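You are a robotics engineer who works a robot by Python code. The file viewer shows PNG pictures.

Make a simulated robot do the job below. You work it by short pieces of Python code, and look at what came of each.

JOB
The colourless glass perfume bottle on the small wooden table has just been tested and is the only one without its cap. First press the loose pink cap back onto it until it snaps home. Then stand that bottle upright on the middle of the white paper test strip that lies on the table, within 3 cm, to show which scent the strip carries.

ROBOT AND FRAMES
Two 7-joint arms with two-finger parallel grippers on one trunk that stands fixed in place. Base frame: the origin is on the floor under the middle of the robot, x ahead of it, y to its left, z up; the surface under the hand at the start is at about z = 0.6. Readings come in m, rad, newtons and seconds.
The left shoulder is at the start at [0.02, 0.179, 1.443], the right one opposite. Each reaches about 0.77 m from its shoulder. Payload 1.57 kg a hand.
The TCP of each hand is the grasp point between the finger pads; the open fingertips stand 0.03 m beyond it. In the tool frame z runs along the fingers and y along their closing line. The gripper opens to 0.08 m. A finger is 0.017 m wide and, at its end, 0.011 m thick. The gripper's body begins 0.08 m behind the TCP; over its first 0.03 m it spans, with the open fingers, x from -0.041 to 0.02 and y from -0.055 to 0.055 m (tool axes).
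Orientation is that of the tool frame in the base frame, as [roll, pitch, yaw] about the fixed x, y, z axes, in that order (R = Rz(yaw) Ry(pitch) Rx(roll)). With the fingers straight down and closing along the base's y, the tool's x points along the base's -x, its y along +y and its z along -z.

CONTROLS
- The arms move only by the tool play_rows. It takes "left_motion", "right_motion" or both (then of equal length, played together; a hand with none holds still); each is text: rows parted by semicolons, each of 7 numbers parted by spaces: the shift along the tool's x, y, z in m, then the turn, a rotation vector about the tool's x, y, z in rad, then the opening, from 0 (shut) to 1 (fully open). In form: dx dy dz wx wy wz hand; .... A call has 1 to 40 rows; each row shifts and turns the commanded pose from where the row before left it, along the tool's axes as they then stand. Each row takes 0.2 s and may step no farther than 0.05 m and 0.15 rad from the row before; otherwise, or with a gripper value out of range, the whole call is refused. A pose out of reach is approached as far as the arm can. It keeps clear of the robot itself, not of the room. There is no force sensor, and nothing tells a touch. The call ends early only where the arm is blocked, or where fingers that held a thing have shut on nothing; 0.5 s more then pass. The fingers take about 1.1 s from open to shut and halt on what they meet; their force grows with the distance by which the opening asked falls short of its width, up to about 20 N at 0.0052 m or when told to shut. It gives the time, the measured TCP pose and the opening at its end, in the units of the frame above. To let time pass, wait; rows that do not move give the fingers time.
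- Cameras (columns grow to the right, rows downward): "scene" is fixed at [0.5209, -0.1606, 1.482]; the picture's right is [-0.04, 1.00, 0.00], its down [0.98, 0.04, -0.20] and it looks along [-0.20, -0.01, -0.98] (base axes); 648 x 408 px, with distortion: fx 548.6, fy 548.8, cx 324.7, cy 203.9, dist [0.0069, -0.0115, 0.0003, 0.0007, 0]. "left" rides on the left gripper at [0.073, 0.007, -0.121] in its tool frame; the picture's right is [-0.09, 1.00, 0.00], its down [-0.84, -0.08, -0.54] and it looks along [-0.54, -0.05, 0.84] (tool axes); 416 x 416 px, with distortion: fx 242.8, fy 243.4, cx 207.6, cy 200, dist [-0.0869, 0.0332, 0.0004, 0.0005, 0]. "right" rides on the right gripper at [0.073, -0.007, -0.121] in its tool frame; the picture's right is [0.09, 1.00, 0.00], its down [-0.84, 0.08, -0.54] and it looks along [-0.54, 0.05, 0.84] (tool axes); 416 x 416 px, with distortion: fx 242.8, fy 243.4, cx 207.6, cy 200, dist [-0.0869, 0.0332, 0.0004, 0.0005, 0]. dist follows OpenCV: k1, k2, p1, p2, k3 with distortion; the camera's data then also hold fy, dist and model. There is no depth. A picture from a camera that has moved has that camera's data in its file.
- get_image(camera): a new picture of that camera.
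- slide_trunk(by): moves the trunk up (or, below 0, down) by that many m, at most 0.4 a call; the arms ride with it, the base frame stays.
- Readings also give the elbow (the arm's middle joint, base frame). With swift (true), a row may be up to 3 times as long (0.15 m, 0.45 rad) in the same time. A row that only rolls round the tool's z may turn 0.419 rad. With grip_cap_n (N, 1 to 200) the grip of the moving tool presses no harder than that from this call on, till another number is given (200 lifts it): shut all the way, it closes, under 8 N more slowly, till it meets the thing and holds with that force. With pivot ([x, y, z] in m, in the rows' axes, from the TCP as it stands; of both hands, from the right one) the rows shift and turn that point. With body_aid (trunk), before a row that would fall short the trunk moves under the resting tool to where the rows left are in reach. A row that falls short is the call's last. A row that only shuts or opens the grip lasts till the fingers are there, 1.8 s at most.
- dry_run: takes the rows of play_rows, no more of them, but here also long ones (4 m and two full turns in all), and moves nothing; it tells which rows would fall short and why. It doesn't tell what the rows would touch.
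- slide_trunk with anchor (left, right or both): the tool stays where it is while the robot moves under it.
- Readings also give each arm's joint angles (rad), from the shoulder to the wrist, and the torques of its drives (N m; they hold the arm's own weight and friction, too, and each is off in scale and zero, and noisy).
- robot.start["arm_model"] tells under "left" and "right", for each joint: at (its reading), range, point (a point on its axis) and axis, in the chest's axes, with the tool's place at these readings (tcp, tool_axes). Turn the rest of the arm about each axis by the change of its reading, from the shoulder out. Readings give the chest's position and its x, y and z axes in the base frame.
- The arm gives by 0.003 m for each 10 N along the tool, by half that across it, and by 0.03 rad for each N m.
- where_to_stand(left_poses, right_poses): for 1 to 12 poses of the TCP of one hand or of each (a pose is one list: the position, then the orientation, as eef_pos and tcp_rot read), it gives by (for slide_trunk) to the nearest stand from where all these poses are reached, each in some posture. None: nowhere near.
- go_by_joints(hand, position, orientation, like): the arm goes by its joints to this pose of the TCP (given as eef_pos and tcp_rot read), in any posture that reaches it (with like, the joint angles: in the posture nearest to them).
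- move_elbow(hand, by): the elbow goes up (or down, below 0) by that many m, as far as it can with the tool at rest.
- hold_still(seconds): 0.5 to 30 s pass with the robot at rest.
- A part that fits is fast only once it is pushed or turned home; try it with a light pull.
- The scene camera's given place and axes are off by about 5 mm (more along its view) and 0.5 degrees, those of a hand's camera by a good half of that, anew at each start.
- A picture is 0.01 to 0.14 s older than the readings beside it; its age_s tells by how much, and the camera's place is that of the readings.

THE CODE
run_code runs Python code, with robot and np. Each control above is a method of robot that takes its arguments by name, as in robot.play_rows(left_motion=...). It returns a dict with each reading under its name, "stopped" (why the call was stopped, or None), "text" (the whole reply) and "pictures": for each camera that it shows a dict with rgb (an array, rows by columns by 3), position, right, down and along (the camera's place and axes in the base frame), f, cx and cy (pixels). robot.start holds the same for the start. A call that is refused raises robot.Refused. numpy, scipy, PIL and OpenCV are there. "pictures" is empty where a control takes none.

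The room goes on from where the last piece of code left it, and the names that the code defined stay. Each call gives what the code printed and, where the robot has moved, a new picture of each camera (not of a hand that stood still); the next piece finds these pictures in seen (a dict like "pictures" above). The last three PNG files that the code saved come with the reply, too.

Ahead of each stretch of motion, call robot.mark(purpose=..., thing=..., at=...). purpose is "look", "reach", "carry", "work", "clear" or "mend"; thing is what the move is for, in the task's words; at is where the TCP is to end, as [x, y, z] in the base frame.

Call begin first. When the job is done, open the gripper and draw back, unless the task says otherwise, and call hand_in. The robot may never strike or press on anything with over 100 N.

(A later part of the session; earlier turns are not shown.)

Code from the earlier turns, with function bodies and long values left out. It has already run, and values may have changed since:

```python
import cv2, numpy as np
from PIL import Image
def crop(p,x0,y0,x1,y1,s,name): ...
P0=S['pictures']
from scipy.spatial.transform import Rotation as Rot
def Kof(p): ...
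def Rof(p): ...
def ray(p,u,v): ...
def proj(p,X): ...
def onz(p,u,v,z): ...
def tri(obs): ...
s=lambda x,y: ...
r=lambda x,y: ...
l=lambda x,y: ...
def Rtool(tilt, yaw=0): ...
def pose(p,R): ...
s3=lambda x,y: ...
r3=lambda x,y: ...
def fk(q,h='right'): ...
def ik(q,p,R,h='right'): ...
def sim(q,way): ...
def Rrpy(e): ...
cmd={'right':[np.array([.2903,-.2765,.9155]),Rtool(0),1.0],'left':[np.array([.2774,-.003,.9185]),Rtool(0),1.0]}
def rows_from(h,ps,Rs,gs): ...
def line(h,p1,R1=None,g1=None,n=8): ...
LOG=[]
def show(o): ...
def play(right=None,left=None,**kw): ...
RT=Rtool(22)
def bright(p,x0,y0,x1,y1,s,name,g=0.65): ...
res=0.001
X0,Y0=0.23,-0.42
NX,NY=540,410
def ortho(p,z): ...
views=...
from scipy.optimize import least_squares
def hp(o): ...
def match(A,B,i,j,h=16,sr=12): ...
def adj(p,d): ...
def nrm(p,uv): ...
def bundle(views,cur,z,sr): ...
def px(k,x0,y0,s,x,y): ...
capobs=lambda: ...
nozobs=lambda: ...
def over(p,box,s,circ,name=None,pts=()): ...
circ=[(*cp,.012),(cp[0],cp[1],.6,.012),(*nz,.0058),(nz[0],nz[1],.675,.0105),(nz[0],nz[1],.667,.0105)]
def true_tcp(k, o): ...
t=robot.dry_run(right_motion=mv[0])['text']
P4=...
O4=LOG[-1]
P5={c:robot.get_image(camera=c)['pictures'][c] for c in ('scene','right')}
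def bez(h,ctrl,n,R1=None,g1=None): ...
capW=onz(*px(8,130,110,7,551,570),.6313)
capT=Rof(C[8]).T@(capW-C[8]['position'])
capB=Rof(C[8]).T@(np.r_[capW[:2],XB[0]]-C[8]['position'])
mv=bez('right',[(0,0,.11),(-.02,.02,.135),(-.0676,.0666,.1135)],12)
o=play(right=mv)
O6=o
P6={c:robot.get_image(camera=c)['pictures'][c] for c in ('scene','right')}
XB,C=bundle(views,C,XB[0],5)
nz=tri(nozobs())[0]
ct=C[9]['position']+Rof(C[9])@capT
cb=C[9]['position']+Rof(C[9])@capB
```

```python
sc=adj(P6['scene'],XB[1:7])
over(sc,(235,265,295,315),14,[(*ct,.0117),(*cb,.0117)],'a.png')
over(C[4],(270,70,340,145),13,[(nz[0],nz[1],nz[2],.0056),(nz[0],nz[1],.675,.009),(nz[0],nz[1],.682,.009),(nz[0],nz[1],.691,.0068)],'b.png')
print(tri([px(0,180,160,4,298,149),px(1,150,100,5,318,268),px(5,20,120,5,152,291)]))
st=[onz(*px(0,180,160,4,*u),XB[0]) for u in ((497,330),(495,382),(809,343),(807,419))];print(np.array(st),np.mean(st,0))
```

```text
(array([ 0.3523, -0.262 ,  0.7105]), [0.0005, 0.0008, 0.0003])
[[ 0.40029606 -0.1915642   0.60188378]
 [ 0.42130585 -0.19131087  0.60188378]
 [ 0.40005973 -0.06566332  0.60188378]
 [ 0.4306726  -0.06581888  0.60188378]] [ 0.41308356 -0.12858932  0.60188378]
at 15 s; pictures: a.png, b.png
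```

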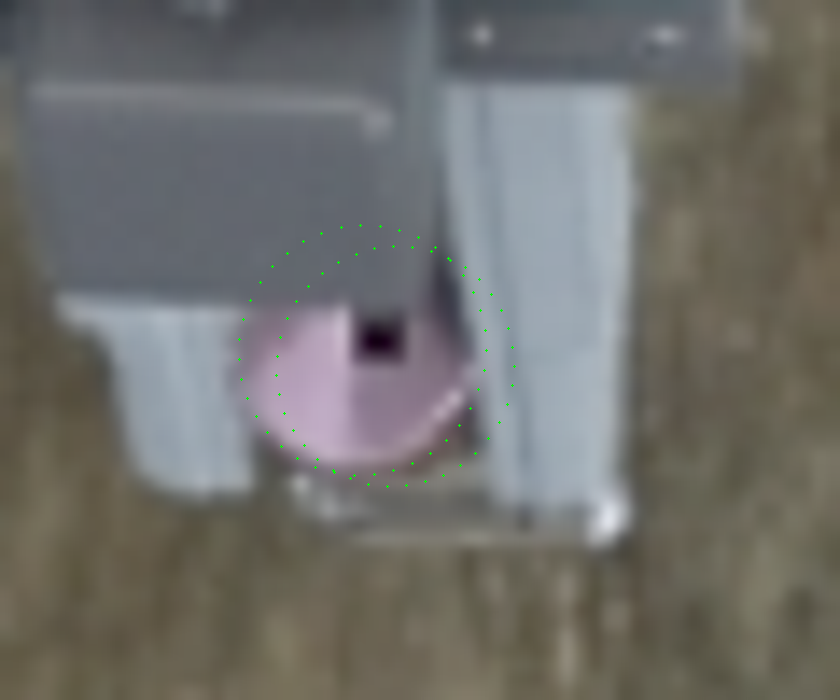

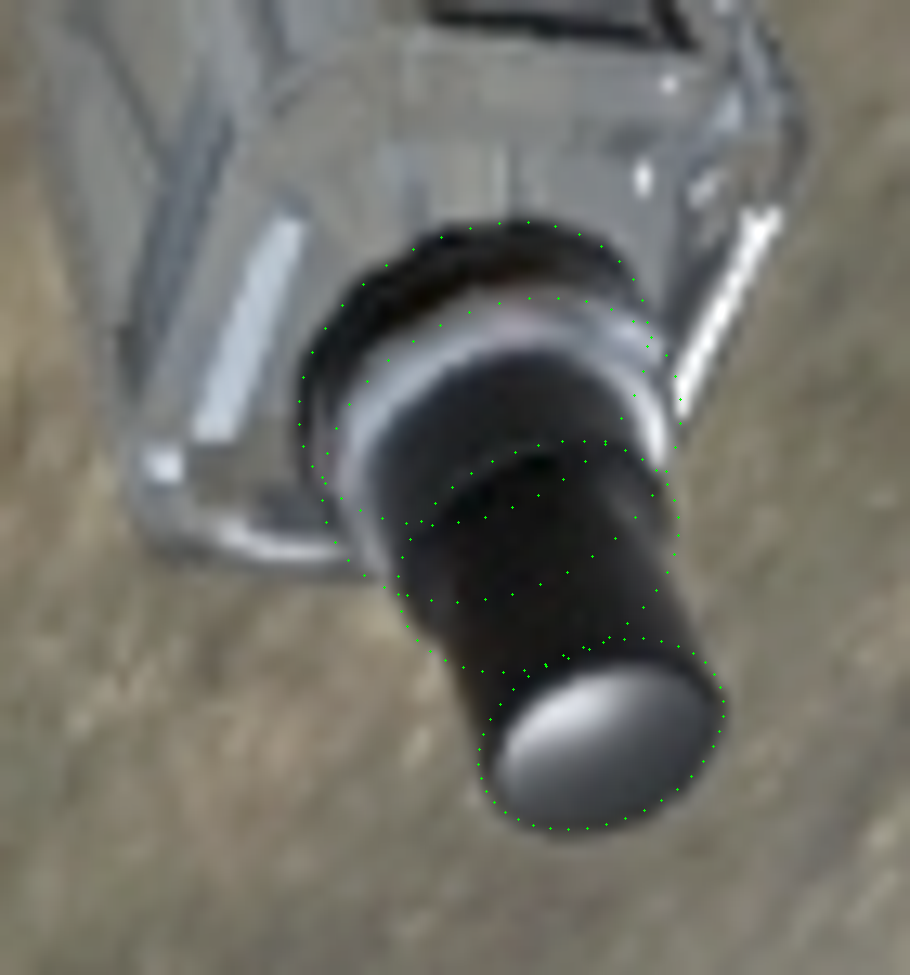

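```python
def force(o,ref):
    x,Rx,pts,axs=fk(o['right_joint angles']);J=np.cross(axs,x-pts)
    dt=np.array(o['right_joint torques'])-np.array(ref['right_joint torques'])
    w=1/np.array([.3,.3,.2,.2,.06,.06,.06])
    return -np.linalg.lstsq(J*w[:,None],dt*w,rcond=None)[0].round(1)
def locate(p,ref=(0,9,4)):
    # pose of a new right picture from the table's grain
    c=adj(p,XB[7:13]);z=XB[0]
    for it in range(2):
        B=hp(ortho(c,z));W=[];U=[]
        for k in ref:
            A=hp(ortho(C[k],z))
            for i in range(29,NX,16):
                for j in range(50,370,16):
                    m=match(A,B,i,j,sr=5)
                    if m:
                        u=proj(c,[X0+res*m[0],Y0+res*m[1],z])[0]
                        if 12<u[0]<404 and 14<u[1]<270:
                            q=np.asarray(p['rgb'])[int(u[1])-8:int(u[1])+9,int(u[0])-8:int(u[0])+9].reshape(-1,3).mean(0)
                            if q[0]>q[2]+4: W.append([X0+res*i,Y0+res*j,z]);U.append(u)
        W=np.array(W);U=np.array(U)
        so=least_squares(lambda d:np.r_[((proj(adj(c,d),W)-U)/.4).ravel(),d/[.002,.002,.002,.004,.004,.004]],np.zeros(6),loss='cauchy',x_scale=.001)
        c=adj(c,so.x)
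    return c
def look(name='a.png',box=(160,50,270,210)):
    p=robot.get_image(camera='right')['pictures']['right'];c=locate(p)
    ct=c['position']+Rof(c)@capT;cb=c['position']+Rof(c)@capB
    print('cap (if it has not slid) top',ct.round(4),'bottom',cb.round(4))
    a=over(c,box,6,[(*ct,.012),(*cb,.012),(nz[0],nz[1],.675,.009)])
    Image.fromarray(np.hstack([a,np.array(bright(p,*box,6,None))])).save(name);return c
robot.mark(purpose='work',thing='press the pink cap onto the colourless perfume bottle',at=[.477,-.243,.712])
o=play(right=line('right',cmd['right'][0]+[-.0002,.0004,-.032],n=8));print(force(o,O6))
c7=look()
```

```text
stopped None t 16.5
  right_eef_pos [0.4771, -0.2412, 0.7185]
  right_tcp_rot [-3.136, 0.386, -3.137]
  right_opening 0.0226
  right_elbow [0.1492, -0.3278, 0.8607]
  right_joint angles [0.431, 0.581, -0.401, 1.676, 0.55, -1.487, 0.387]
  right_joint torques [7.85, 3.03, 2.87, 2.62, -0.11, 0.29, -0.01]
  left_eef_pos [0.2774, 0.1001, 0.5537]
  chest position [-0.0011, 0.0, 1.0779]
[-2.  -0.2  5.4]
cap (if it has not slid) top [ 0.4855 -0.2404  0.7155] bottom [ 0.4856 -0.2404  0.6851]
at 17 s; pictures: scene, right, a.png
```

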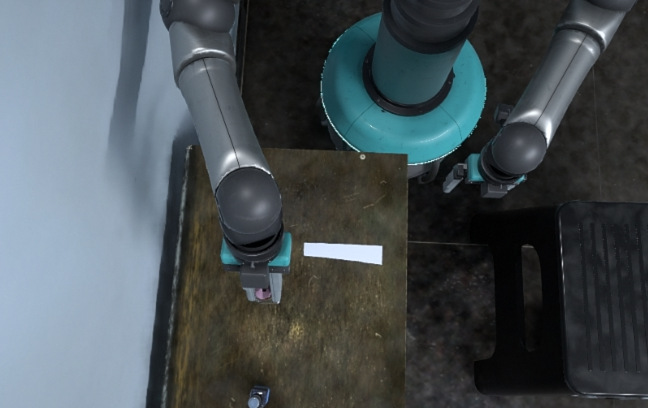

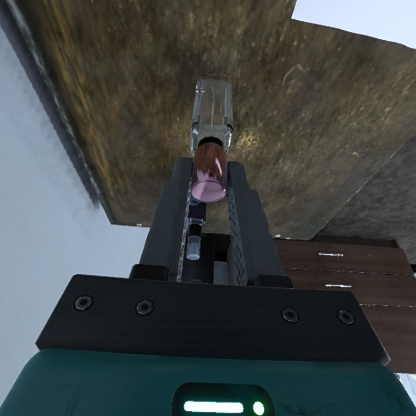

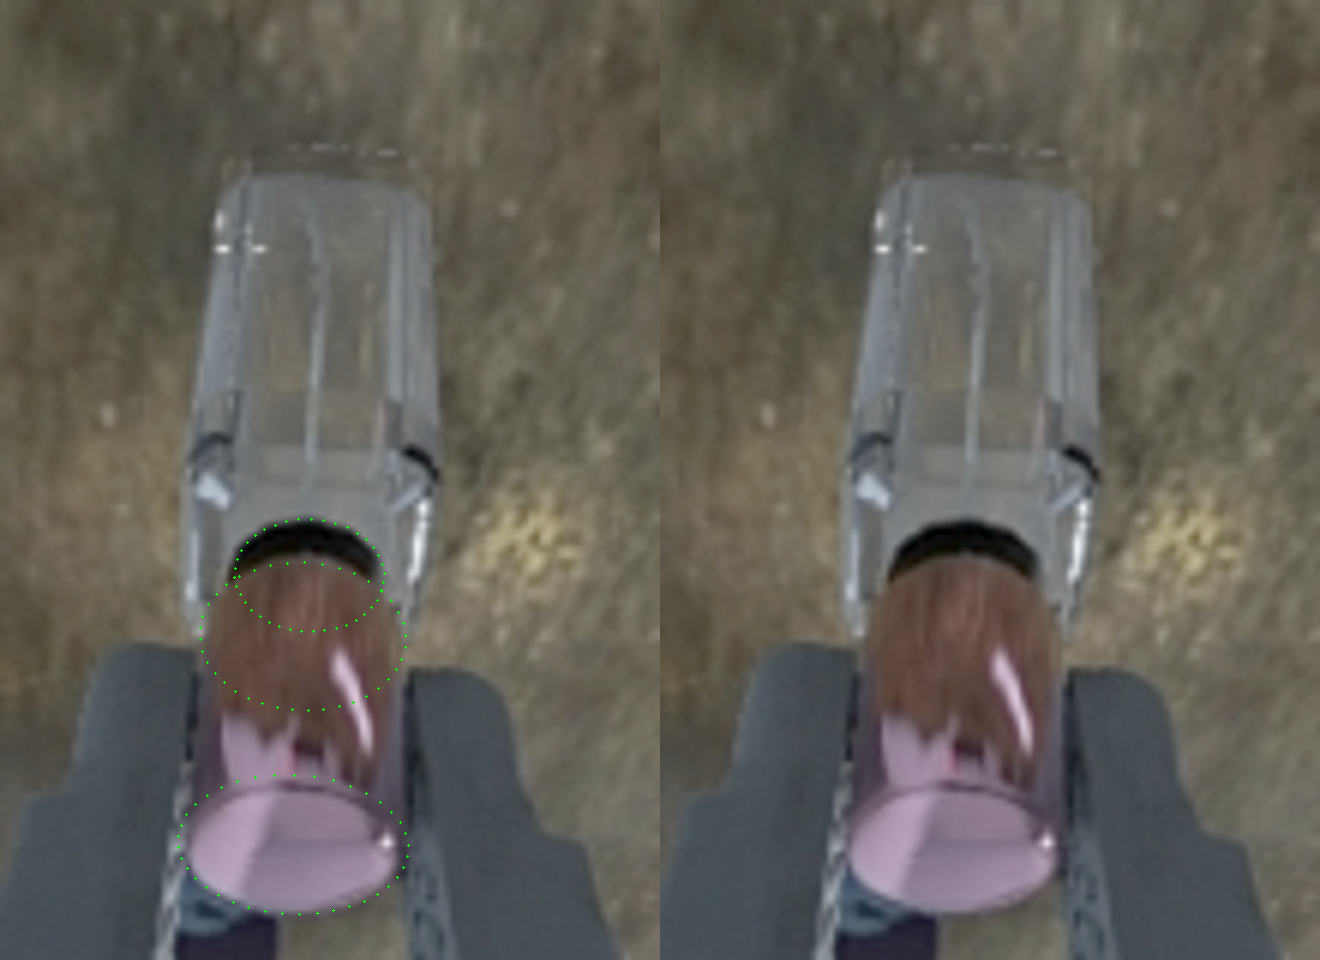

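```python
robot.mark(purpose='work',thing='press the pink cap home on the colourless perfume bottle',at=[.477,-.242,.713])
o=play(right=line('right',cmd['right'][0]+[0,0,-.007],n=5));print(force(o,O6))
c8=look()
```

```text
stopped None t 17.6
  right_eef_pos [0.4774, -0.2409, 0.7182]
  right_tcp_rot [-3.135, 0.393, -3.134]
  right_opening 0.0226
  right_elbow [0.147, -0.3329, 0.8637]
  right_joint angles [0.428, 0.581, -0.401, 1.676, 0.546, -1.478, 0.387]
  right_joint torques [3.42, 3.08, 1.01, 0.37, 0.24, -0.27, -0.01]
  left_eef_pos [0.2771, 0.1002, 0.5537]
  chest position [-0.0007, 0.0006, 1.0779]
[-2.2 -0.4 14.2]
cap (if it has not slid) top [ 0.4858 -0.2401  0.7153] bottom [ 0.4861 -0.2402  0.6849]
at 18 s; pictures: scene, a.png
```

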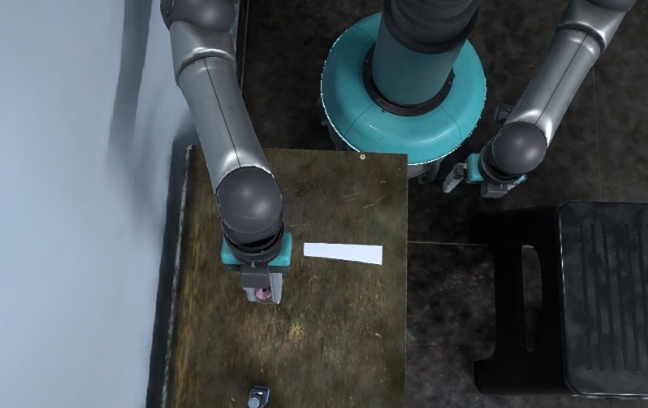

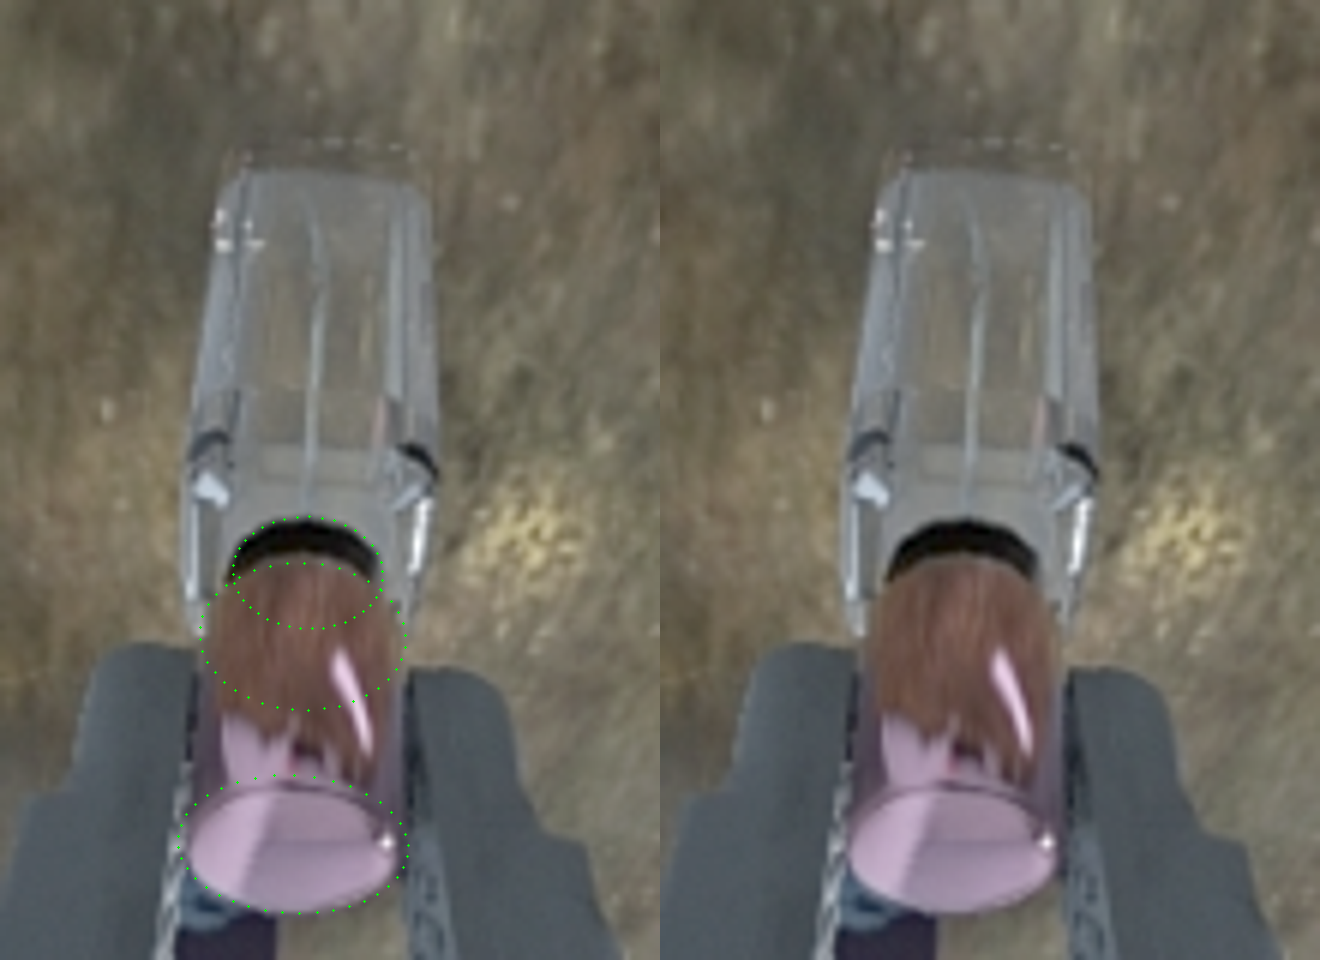

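```python
print(LOG[-1]['text'])
robot.mark(purpose='work',thing='press the pink cap home on the colourless perfume bottle',at=[.477,-.242,.713])
o=play(right=line('right',cmd['right'][0]+[-.0003,0,-.007],n=5));print(force(o,O6))
c9=look()
```

```text
time_s: 17.6
left_eef_pos: [0.2771, 0.1002, 0.5537]
left_tcp_rot: [-3.14, -0.001, -3.141]
left_opening: 0.0802
left_joint angles: [-0.017, 0.206, -0.494, 1.691, 0.175, -1.578, 0.506]
left_joint torques: [5.39, -0.41, 1.03, 4.77, 0.01, 0.0, 0.03]
left_elbow: [0.0395, 0.2253, 0.7926]
right_eef_pos: [0.4774, -0.2409, 0.7182]
right_tcp_rot: [-3.135, 0.393, -3.134]
right_opening: 0.0226
right_joint angles: [0.428, 0.581, -0.401, 1.676, 0.546, -1.478, 0.387]
right_joint torques: [3.42, 3.08, 1.01, 0.37, 0.24, -0.27, -0.01]
right_elbow: [0.147, -0.3329, 0.8637]
right joints allow a turn about the tool's z of: [3.316, -3.84]
trunk travel left (down, up): [-0.131, 0.439]
chest position: [-0.0007, 0.0006, 1.0779]
chest axes: [[1.0, 0.0, 0.001], [0.0, 1.0, -0.0004], [-0.001, 0.0004, 1.0]]
stopped None t 19.1
  right_eef_pos [0.4791, -0.2423, 0.7174]
  right_tcp_rot [-3.134, 0.403, -3.134]
  right_opening 0.0227
  right_elbow [0.15, -0.3311, 0.8637]
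  right_joint angles [0.424, 0.578, -0.401, 1.669, 0.538, -1.461, 0.386]
  right_joint torques [-0.14, 2.04, -1.14, -2.81, 0.57, -1.11, -0.04]
  left_eef_pos [0.2767, 0.0996, 0.5544]
  chest position [-0.0011, 0.0009, 1.0779]
[-2.1 -0.3 23.9]
cap (if it has not slid) top [ 0.4875 -0.2401  0.7134] bottom [ 0.4882 -0.2401  0.683 ]
at 19 s; pictures: scene, a.png
```

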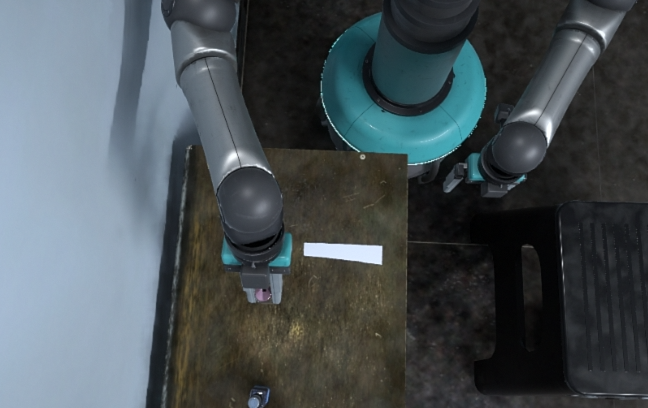

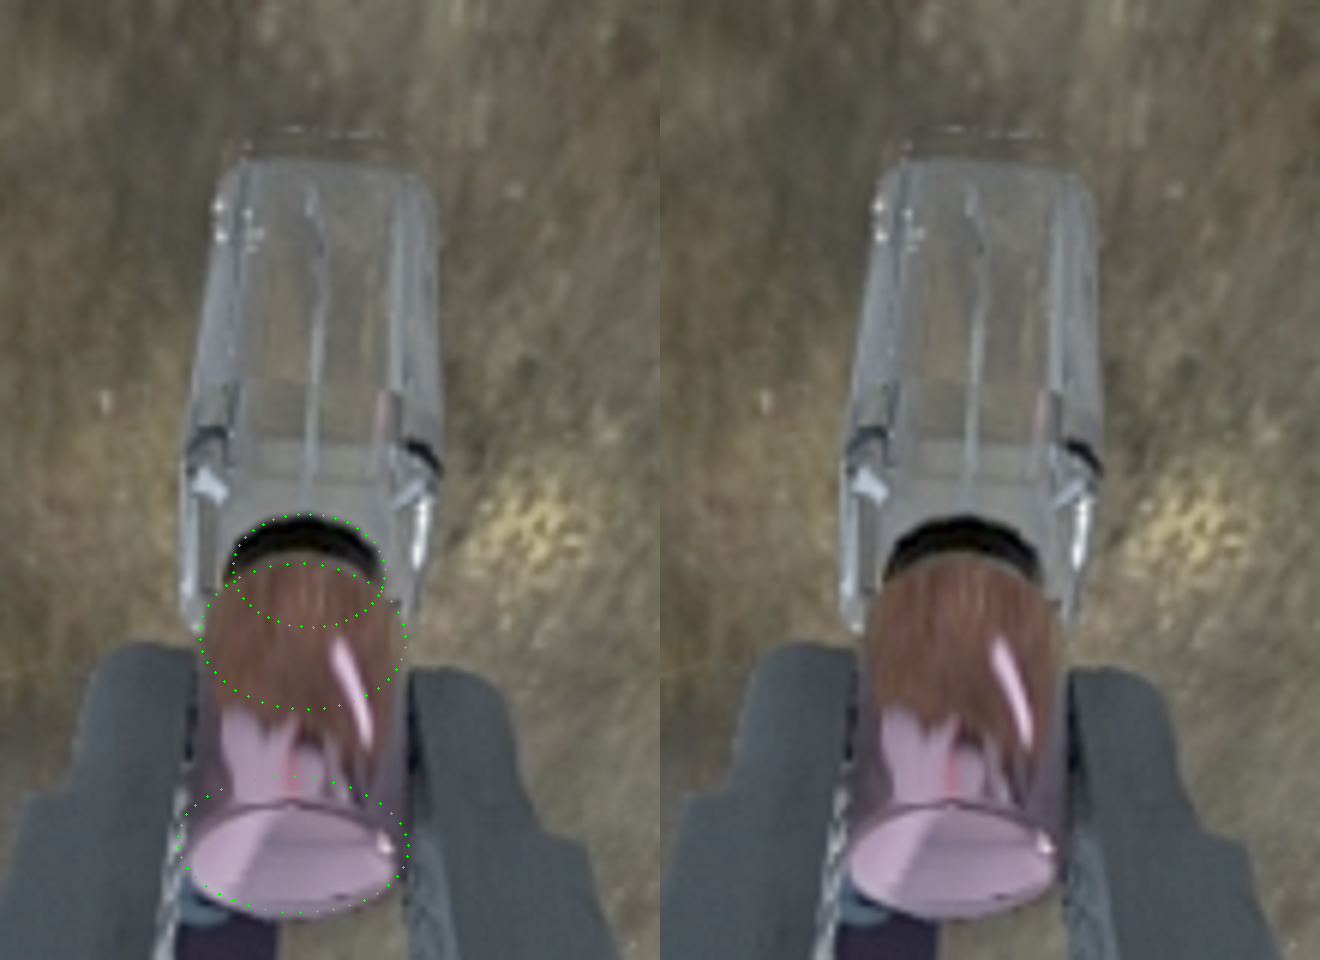

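```python
sc9=adj(robot.get_image(camera='scene')['pictures']['scene'],XB[1:7])
box=(180,120,240,210)
Image.fromarray(np.hstack([np.array(bright(c,*box,8,None)) for c in (C[9],c7,c9)])).save('a.png')
Image.fromarray(np.hstack([over(sc9,(240,270,290,315),14,[(nz[0],nz[1],.7153,.0117)]),np.array(bright(sc9,240,270,290,315,14,None))])).save('b.png')
Image.fromarray(np.hstack([np.array(bright(P0['left'],38,135,95,190,11,None)),np.array(bright(P0['right'],190,112,240,167,11,None))])).save('c.png')
```

```text
at 19 s; pictures: a.png, b.png, c.png
```

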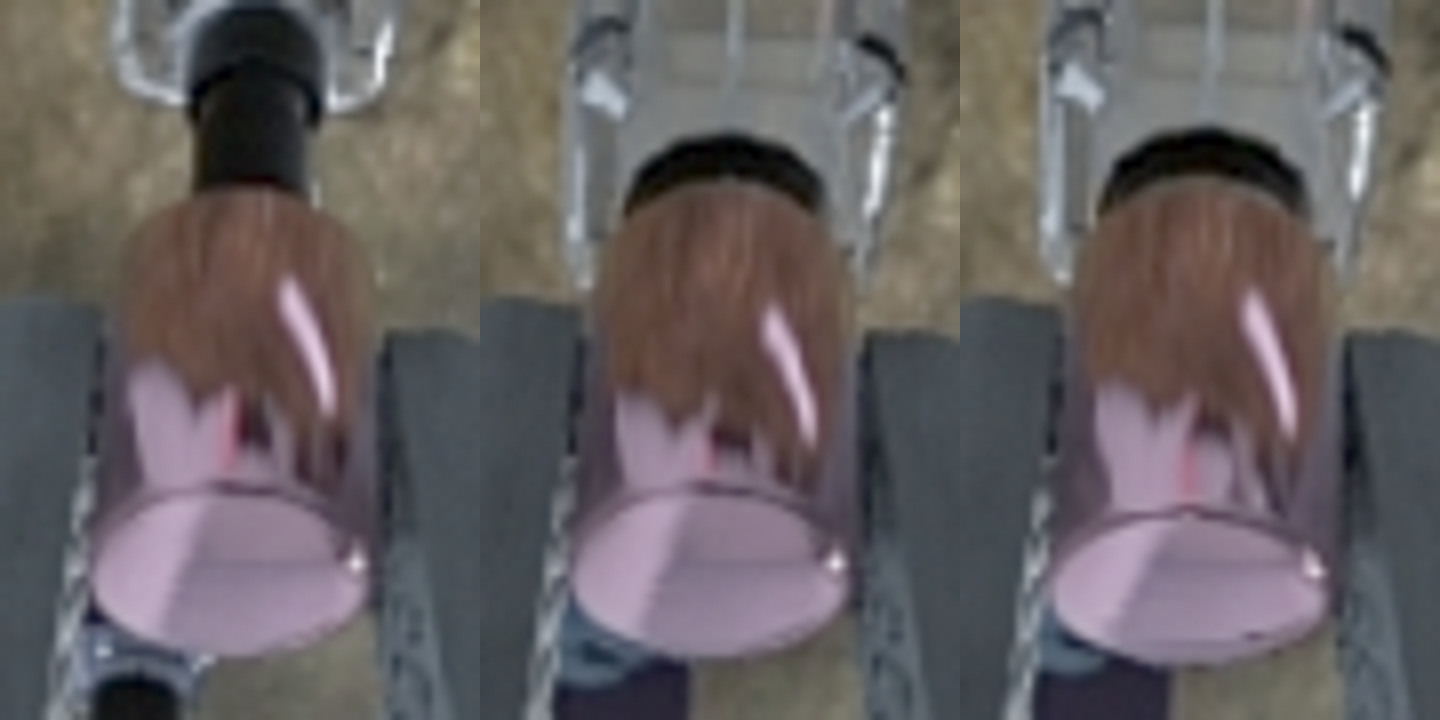

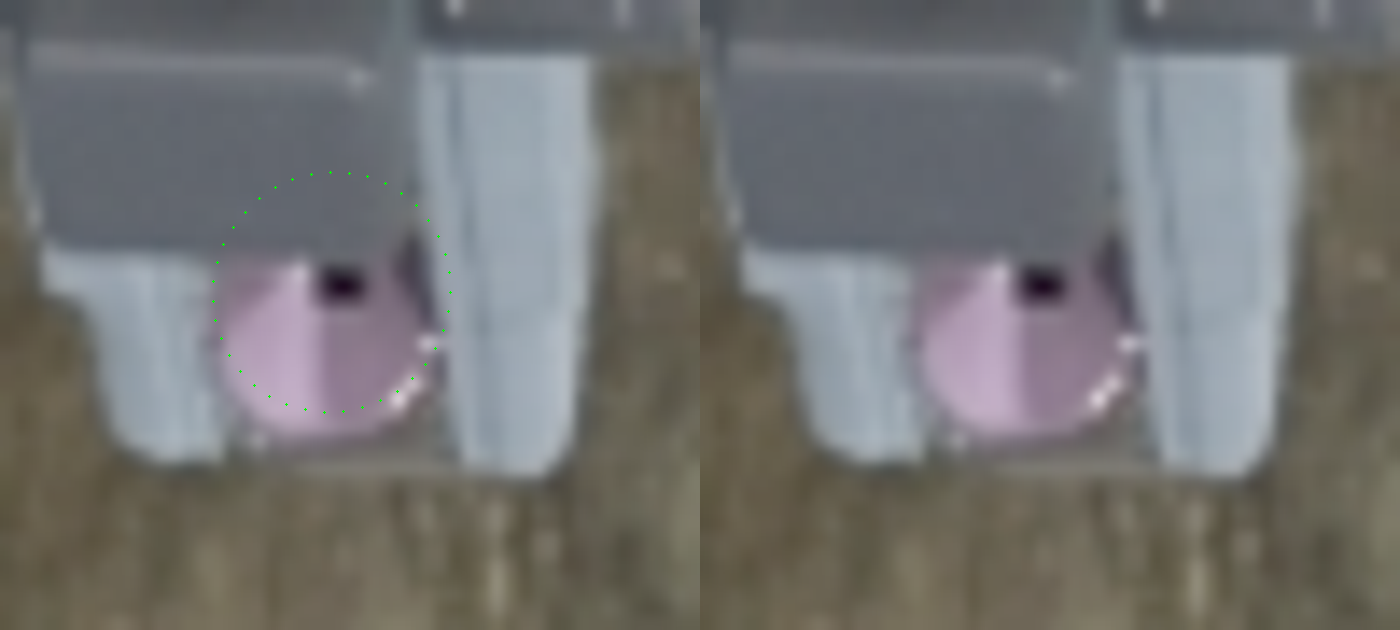

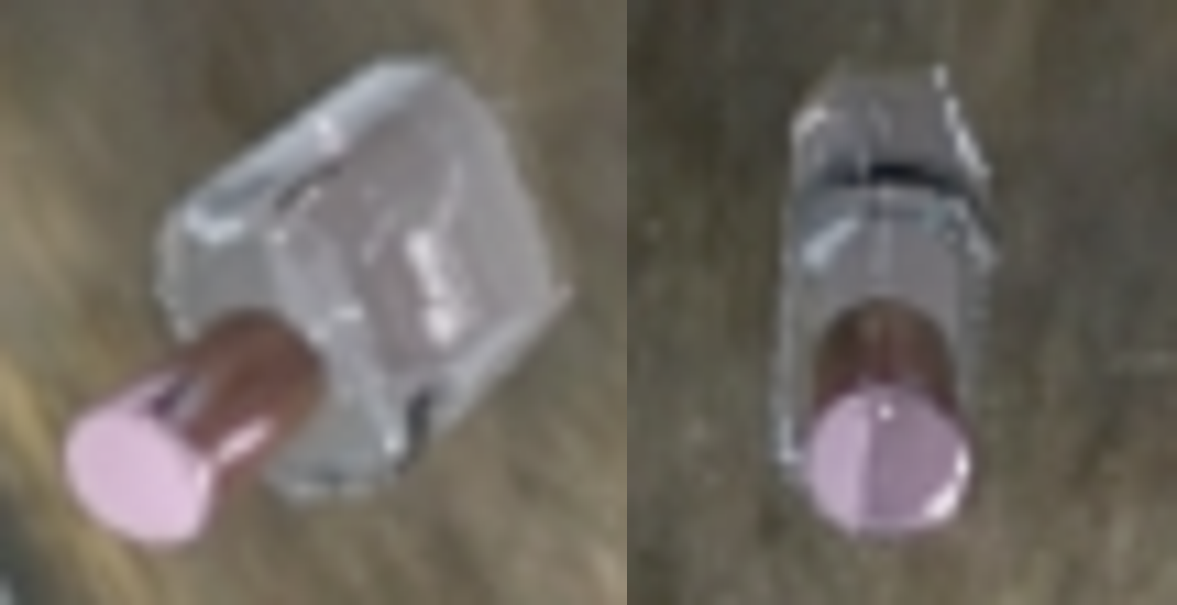

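```python
from scipy.ndimage import map_coordinates
def avg(cam,n=8):
    ps=[robot.get_image(camera=cam)['pictures'][cam] for _ in range(n)]
    q=dict(ps[-1]);q['rgb']=np.mean([np.asarray(p['rgb'],float) for p in ps],0);return q
r9=dict(c9);r9['rgb']=avg('right')['rgb'];s9=adj(avg('scene'),XB[1:7])
def gray(p): return np.asarray(p['rgb'],float).mean(2)
for nm,p in(('grasp',P5['right']),('hover',C[9]),('c7',c7),('c8',c8),('c9',r9)):
    g=gray(p)
    print(nm,'v133..',g[133:148,209:213].mean(1).round(0))
    print('   v177..',g[177:188,207:211].mean(1).round(0),' v198..',np.asarray(p['rgb'],float)[198:206,207:211,0].mean(1).round(0))
# silhouette of sprayer / sleeve / collar: offsets across the line of sight
def sil(p,z0,z1,r):
    ax=np.array(nz[:2]);d=ax-p['position'][:2];d/=np.linalg.norm(d);t=np.array([-d[1],d[0]]);out=[]
    for sg in(-1,1):
        s_=np.arange(r-.002,r+.002,.00005)*sg;pr=0
        for z in np.linspace(z0,z1,10):
            uv=proj(p,np.c_[ax+np.outer(s_,t),np.full(len(s_),z)]);pr=pr+map_coordinates(gray(p),[uv[:,1],uv[:,0]],order=3)
        out.append(s_[np.gradient(pr).argmax()])
    return t.round(2),'mid',round(np.mean(out)*1000,2),'r',round((out[1]-out[0])*500,2)
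for k in (1,3,4,9):
    print(k,sil(C[k],.694,.700,.0056),sil(C[k],.686,.690,.0067),sil(C[k],.675,.678,.009))
print(8,sil(C[8],.675,.679,.009))
for o in LOG[-4:]:
    x,Rx,_,_=fk(o['right_joint angles']);print((x+[0,0,1.0779]).round(4),Rot.from_matrix(Rx@RT.T).as_rotvec().round(4))
over(C[8],(376,170,416,240),14,[(nz[0],nz[1],.675,.009),(nz[0],nz[1],.682,.009)],'a.png')
```

```text
grasp v133.. [26. 25. 23. 22. 21. 20. 18. 16. 13. 12. 11. 14. 16. 17. 18.]
   v177.. [ 45.  45.  72.  84.  64. 107. 109. 106. 103. 100.  98.]  v198.. [120. 118. 108.  99.  61.  50.  51.  53.]
hover v133.. [ 5.  5.  6.  6.  6.  5.  5.  5.  4.  3. 24. 49. 51. 53. 53.]
   v177.. [100. 103. 102.  63.  56.  97. 102. 103. 100.  99.  98.]  v198.. [119. 119. 117. 106.  61.  54.  54.  54.]
c7 v133.. [84. 85. 84. 49.  6.  1.  2.  3.  4. 26. 44. 42. 44. 47. 51.]
   v177.. [88. 95. 97. 62. 54. 91. 96. 96. 95. 92. 92.]  v198.. [111. 112. 106.  96.  52.  46.  49.  50.]
c8 v133.. [ 99. 100.  94.  48.   6.   1.   4.   3.   5.  31.  49.  47.  50.  54.  57.]
   v177.. [ 86.  97. 102.  69.  61. 104. 108. 109. 107. 105. 105.]  v198.. [126. 125. 121. 112.  61.  55.  58.  59.]
c9 v133.. [90. 92. 67. 11.  0.  2.  3.  2. 10. 41. 45. 47. 49. 49. 50.]
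   v177.. [101. 105. 106. 106. 107. 111.  65.  74.  98.  98.  96.]  v198.. [113. 113.  92.  94.  79.  46.  52.  56.]
1 (array([-0.16,  0.99]), 'mid', np.float64(-0.55), 'r', np.float64(5.2)) (array([-0.16,  0.99]), 'mid', np.float64(-0.5), 'r', np.float64(6.65)) (array([-0.16,  0.99]), 'mid', np.float64(1.2), 'r', np.float64(8.65))
3 (array([-0.62,  0.78]), 'mid', np.float64(-0.08), 'r', np.float64(5.43)) (array([-0.62,  0.78]), 'mid', np.float64(0.0), 'r', np.float64(6.65)) (array([-0.62,  0.78]), 'mid', np.float64(-1.25), 'r', np.float64(8.4))
4 (array([-0.62,  0.78]), 'mid', np.float64(-0.1), 'r', np.float64(5.45)) (array([-0.62,  0.78]), 'mid', np.float64(-0.07), 'r', np.float64(6.62)) (array([-0.62,  0.78]), 'mid', np.float64(-1.35), 'r', np.float64(8.35))
9 (array([-0.07,  1.  ]), 'mid', np.float64(-0.75), 'r', np.float64(5.2)) (array([-0.07,  1.  ]), 'mid', np.float64(-0.37), 'r', np.float64(6.77)) (array([-0.07,  1.  ]), 'mid', np.float64(-0.42), 'r', np.float64(9.22))
8 (array([-0.81,  0.58]), 'mid', np.float64(-1.15), 'r', np.float64(8.15))
[ 0.4767 -0.2424  0.7482] [-0.0032  0.0008  0.0046]
[ 0.4773 -0.242   0.719 ] [-0.0042 -0.0024  0.0053]
[ 0.4781 -0.242   0.7184] [-0.0046 -0.0092  0.0056]
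[ 0.48   -0.2422  0.716 ] [-0.0044 -0.0186  0.0038]
at 19 s; pictures: a.png
```

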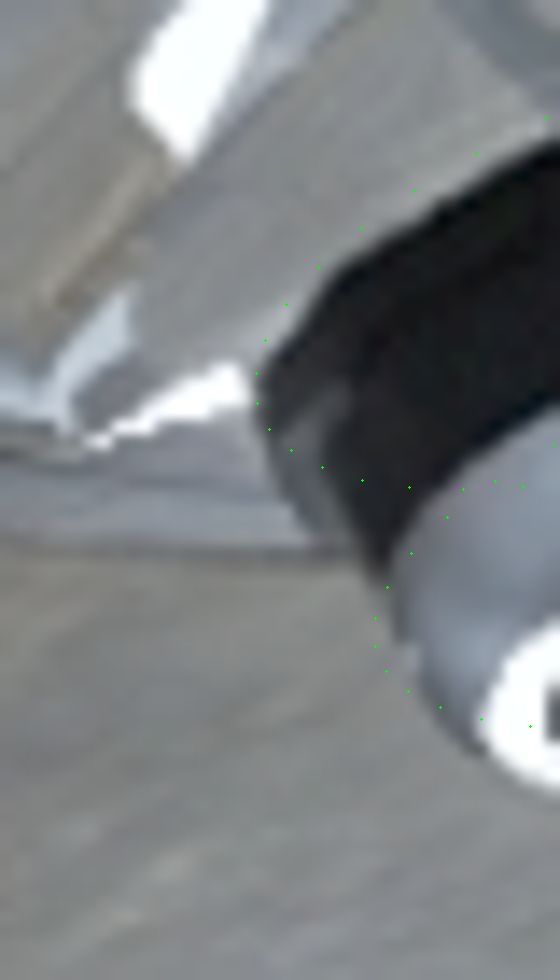

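```python
AX=np.array([.4845,-.2405])
def front(p,y,z,x0):
    xs=np.arange(x0-.004,x0+.004,.00005);pr=0
    for dy in(-.002,-.001,0,.001,.002):
        uv=proj(p,np.c_[xs-dy**2/.023,np.full(len(xs),y+dy),np.full(len(xs),z)]);a=np.asarray(p['rgb'],float)
        pr=pr+map_coordinates(a[...,2]+a[...,0],[uv[:,1],uv[:,0]],order=3)
    return xs[np.gradient(pr).argmin()],xs[np.gradient(pr).argmax()]
cp=tri(capobs())[0];print(cp)
f0=front(C[0],cp[1],cp[2],cp[0]+.0117)[0];b0=front(C[0],cp[1],cp[2],cp[0]-.0117)[1];print('on table',f0,b0,(f0+b0)/2,(f0-b0)/2)
rv=(f0-b0)/2
print('hover top x',front(sc,-.2406,.7452,.497)[0]-rv)
xt=front(s9,-.2402,.714,.499)[0]-rv;print('now top x',xt)
def edges(c,x,z,th,h=.0304,y=-.2403):
    a=np.array([np.sin(th),0,np.cos(th)]);e=np.array([np.cos(th),0,-np.sin(th)]);b=np.array([x,y,z])
    return proj(c,[b-.0115*e,b+h*a-.0113*e,b+h*a+.0113*e])[:,1]
off=np.array([141.9,180.5,201.45])-edges(c7,.4853,.6853,0);print(off, np.array([143.05,180.5,201.45])-edges(C[9],.4851,.7149,0))
for wb in (1,.1):
  so=least_squares(lambda v:np.r_[(edges(c9,*v)+off-[141.55,183.45,202.15])/.2*[wb,1,1],(v[0]+.0304*np.sin(v[2])-xt)/.0005],[.485,.684,.05],x_scale=[.001,.001,.03])
  print(so.x,np.degrees(so.x[2]),so.fun)
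```

```text
[ 0.5526 -0.3076  0.632 ]
on table 0.5638999999999996 0.5409999999999995 0.5524499999999996 0.011450000000000071
hover top x 0.4846499999999996
now top x 0.4874999999999995
[-1.88578     0.97983782  0.26963749] [-0.66174606  1.13202125  0.36193792]
[0.48540599 0.68471501 0.0591251 ] 3.3876188856398772 [ 0.50031676  0.10980694 -0.54357016 -0.59530106]
[0.48586504 0.68453454 0.05346007] 3.0630365462793905 [ 0.17778711  0.00405051 -0.01945987 -0.02110174]
at 19 s; pictures: none, as the robot has not moved
```

```python
robot.mark(purpose='work',thing='light pull on the pink cap',at=[.4785,-.242,.721])
o=play(right=line('right',cmd['right'][0]+[.0018,0,.0185],n=6));print(force(o,O6))
nz=np.r_[AX,.705]
c10=look()
def prof(p):
    g=gray(p)
    print('v126..',g[126:148,209:213].mean(1).round(0))
    print('v177..',g[177:190,207:211].mean(1).round(0),' v198..',np.asarray(p['rgb'],float)[198:208,207:211,0].mean(1).round(0))
r10=dict(c10);r10['rgb']=avg('right')['rgb'];s10=adj(avg('scene'),XB[1:7]);prof(r10)
print('top x',front(s10,-.2402,.719,.498)[0]-rv)
x,Rx,_,_=fk(o['right_joint angles']);print((x+[0,0,1.0779]).round(4),Rot.from_matrix(Rx@RT.T).as_rotvec().round(4))
```

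```text
stopped None t 20.6
  right_eef_pos [0.4782, -0.2432, 0.7224]
  right_tcp_rot [-3.138, 0.386, -3.135]
  right_opening 0.0226
  right_elbow [0.1461, -0.3296, 0.8617]
  right_joint angles [0.44, 0.581, -0.4, 1.674, 0.553, -1.494, 0.386]
  right_joint torques [10.35, 4.29, 4.03, 3.59, -0.07, 0.35, -0.06]
  left_eef_pos [0.2776, 0.0989, 0.5548]
  chest position [0.0004, -0.0002, 1.0769]
[ 0.1  0.1 -0.5]
cap (if it has not slid) top [ 0.4871 -0.2406  0.7183] bottom [ 0.4871 -0.2406  0.6878]
v126.. [84. 92. 93. 94. 96. 96. 32.  1.  2.  4.  3. 13. 43. 63. 78. 98. 74. 25. 44. 51. 52. 52.]
v177.. [109. 109. 109. 108. 107. 111. 100.  46.  59. 104. 100.  96.  89.]  v198.. [117. 118.  94.  97.  75.  35.  54.  58.  60.  64.]
top x 0.4875499999999994
[ 0.479  -0.2426  0.7222] [-0.0043 -0.0028  0.004 ]
at 21 s; pictures: scene, right, a.png
```

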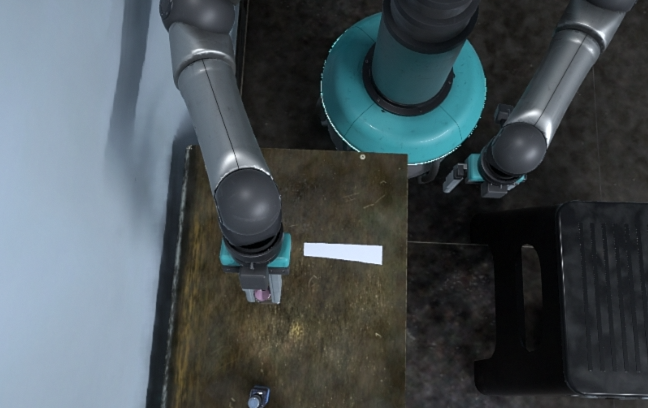

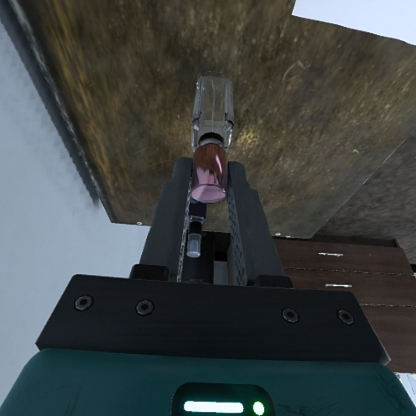

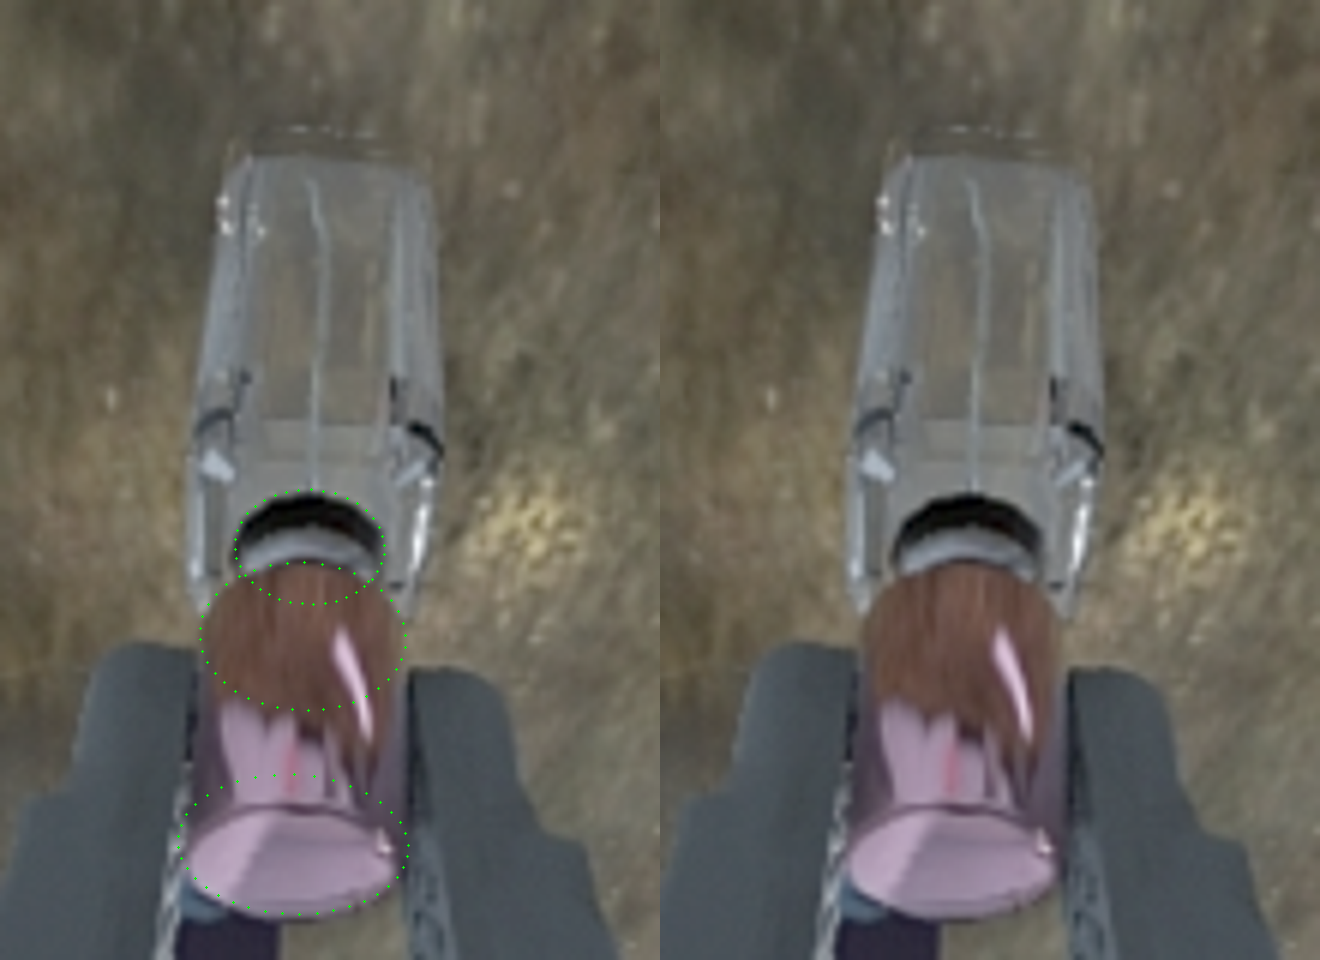

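```python
def arc(pose_,hh,r,angs):
    x,y,z,th=pose_;a=np.array([np.sin(th),0,np.cos(th)]);e=np.array([np.cos(th),0,-np.sin(th)])
    return np.array([x,y,z])+hh*a+r*(np.outer(np.cos(angs),e)+np.outer(np.sin(angs),[0,1,0]))
ARCS=[(0,.0115,np.radians(np.linspace(155,205,25))),(.0301,.0113,np.radians(np.linspace(140,220,40))),(.0301,.0113,np.radians(np.linspace(-10,40,25)))]
def meas(c,pose_):
    a=np.asarray(c['rgb'],float);out=[];pts=[]
    for k,(hh,r,an) in enumerate(ARCS):
        uv=proj(c,arc(pose_,hh,r,an));dv=np.arange(-3,3,.02)
        im=[a[...,0]-a[...,2]*1.0,a.mean(2),a[...,0]][k]
        pr=np.mean([map_coordinates(im,[v+dv,np.full(len(dv),u)],order=3) for u,v in uv],0)
        d=dv[[np.gradient(pr).argmax(),pr.argmin(),np.gradient(pr).argmin()][k]];out.append(uv[:,1].mean()+d)
    return np.array(out)
def pred(c,pose_): return np.array([proj(c,arc(pose_,*A))[:,1].mean() for A in ARCS])
ph=[.4849,-.2406,.7150,0]
offs=meas(C[9],ph)-pred(C[9],ph);print(offs)
for c,pp in((c7,[.4851,-.2404,.6854,0]),(c8,[.4856,-.2402,.6852,-.01])): print(meas(c,pp)-pred(c,pp))
def fitcap(c,xt,p0):
    m=meas(c,p0)
    so=least_squares(lambda v:np.r_[(pred(c,[v[0],p0[1],v[1],v[2]])+offs-m)/[.3,.15,.15],(v[0]+.0301*np.sin(v[2])-xt)/.0003],[p0[0],p0[2],p0[3]],x_scale=[.001,.001,.03])
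    print(so.x.round(4),np.degrees(so.x[2]).round(1),so.fun.round(1));return [so.x[0],p0[1],so.x[1],so.x[2]]
p9=fitcap(r9,.4877,[.4855,-.2402,.6847,.07])
p10=fitcap(r10,.4878,[.485,-.2406,.69,.09])
over(r10,(180,120,240,210),10,[(*AX,.675,.009)],'a.png',np.vstack([arc(p10,h,.0115,np.linspace(0,6.28,24)) for h in(0,.0301)]))
oc=tri([px(0,180,160,4,298,149),px(1,150,100,5,318,268),px(5,20,120,5,152,291)])[0]
cc=[(*oc,.0115),(oc[0],oc[1],oc[2]-.0301,.0115)]
Image.fromarray(np.hstack([over(C[5],(38,135,95,190),11,cc),over(C[6],(0,140,45,195),11,cc)])).save('b.png')
```

```text
[-0.38  1.78  0.66]
[-0.76  1.64  0.72]
[-0.48  1.86  0.78]
[0.4861 0.6844 0.0493] 2.8 [ 0.6  0.1 -0.4 -0.3]
[0.4853 0.689  0.0779] 4.5 [ 1.   0.1 -0.6 -0.5]
at 21 s; pictures: a.png, b.png
```

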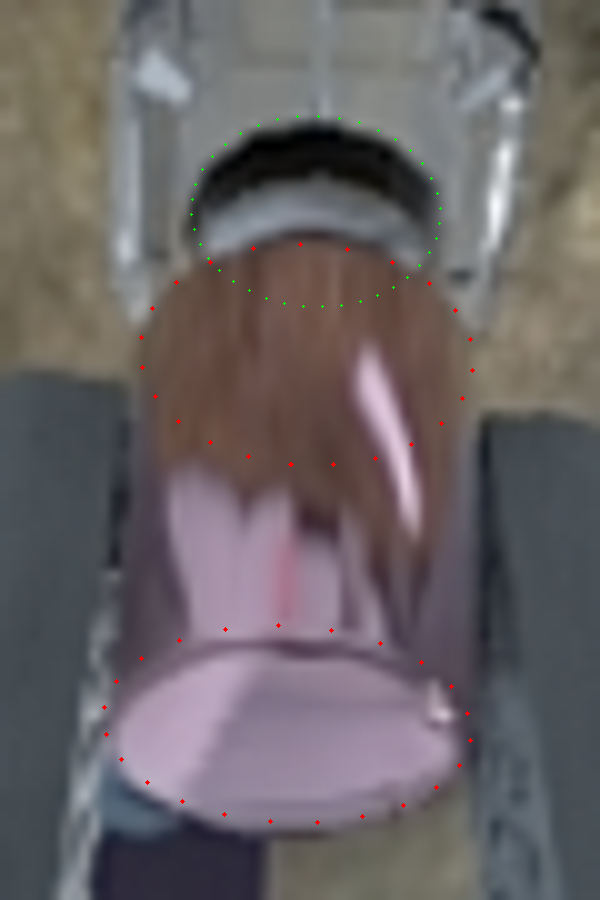

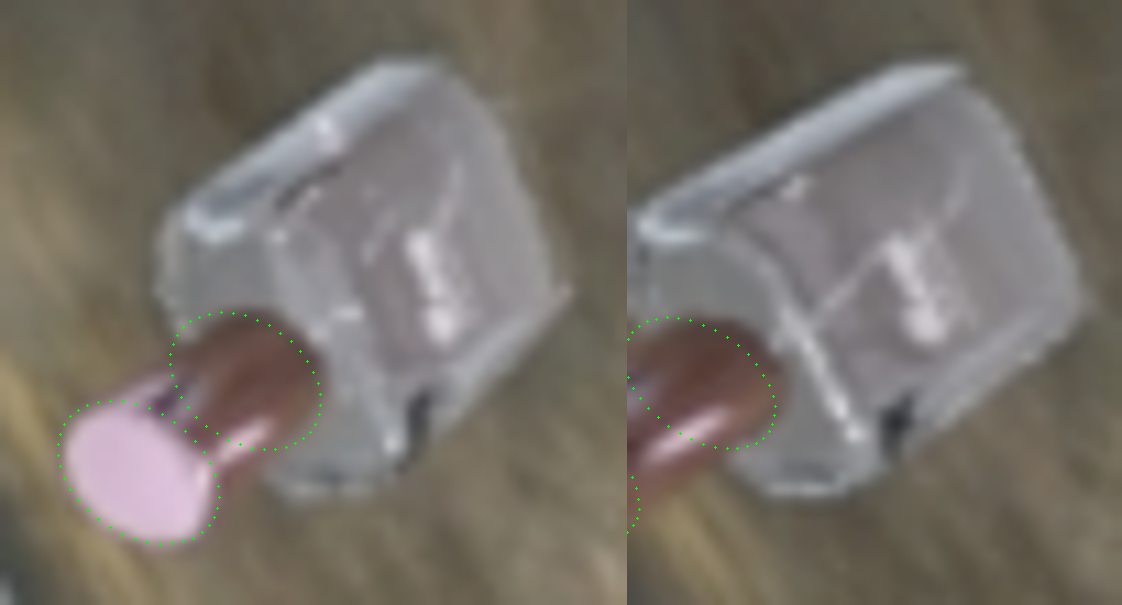

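```python
RT=Rtool(26.6)
robot.mark(purpose='mend',thing='lift the pink cap clear and level it over the bottle',at=[.4745,-.243,.740])
o=play(right=line('right',cmd['right'][0]+[-.0037,.0001,.0183],RT,n=5));O11=o
def state(p0):
    r=avg('right');c=locate(dict(r,rgb=r['rgb'].round().astype(np.uint8)));c['rgb']=r['rgb'];s_=adj(avg('scene'),XB[1:7])
    xt=front(s_,p0[1],p0[2]+.0301,p0[0]+.012)[0]-rv+.00025;print('top x',round(xt,4))
    p=fitcap(c,xt,p0);p=fitcap(c,xt,p)
    print('cap y',(c['position']+Rof(c)@capB)[1].round(4),(c['position']+Rof(c)@capT)[1].round(4),'collar',sil(c,.675,.678,.009))
    x,Rx,_,_=fk(LOG[-1]['right_joint angles']);print('fk',(x+[0,0,1.0779]).round(4),Rot.from_matrix(Rx@RT.T).as_rotvec().round(4))
    box=(175,90,250,210)
    Image.fromarray(np.hstack([over(c,box,8,[(*AX,.675,.009)],None,np.vstack([arc(p,h,.0115,np.linspace(0,6.28,24)) for h in(0,.0301)])),np.array(bright(c,*box,8,None))])).save('a.png')
    return c,s_,p
c11,s11,p11=state([.4843,-.2405,.708,0])
print(sil(c11,.686,.690,.0067))
```

```text
stopped None t 22.1
  right_eef_pos [0.4756, -0.2428, 0.7396]
  right_tcp_rot [-3.14, 0.461, -3.137]
  right_opening 0.0226
  right_elbow [0.139, -0.3366, 0.8641]
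  right_joint angles [0.393, 0.613, -0.368, 1.78, 0.538, -1.475, 0.419]
  right_joint torques [9.77, 3.55, 3.75, 3.41, -0.24, 0.47, -0.03]
  left_eef_pos [0.2775, 0.0989, 0.5546]
  chest position [0.0003, -0.0002, 1.0769]
top x 0.4832
[ 0.4833  0.7084 -0.0008] -0.0 [ 0.2  0.  -0.1 -0.1]
[0.4832 0.7084 0.0002] 0.0 [ 0.1  0.  -0.1 -0. ]
cap y -0.2408 -0.2408 collar (array([-0.07,  1.  ]), 'mid', np.float64(0.05), 'r', np.float64(9.45))
fk [ 0.4757 -0.2433  0.7405] [-0.0018  0.0018  0.0018]
(array([-0.07,  1.  ]), 'mid', np.float64(0.0), 'r', np.float64(6.65))
at 22 s; pictures: scene, right, a.png
```

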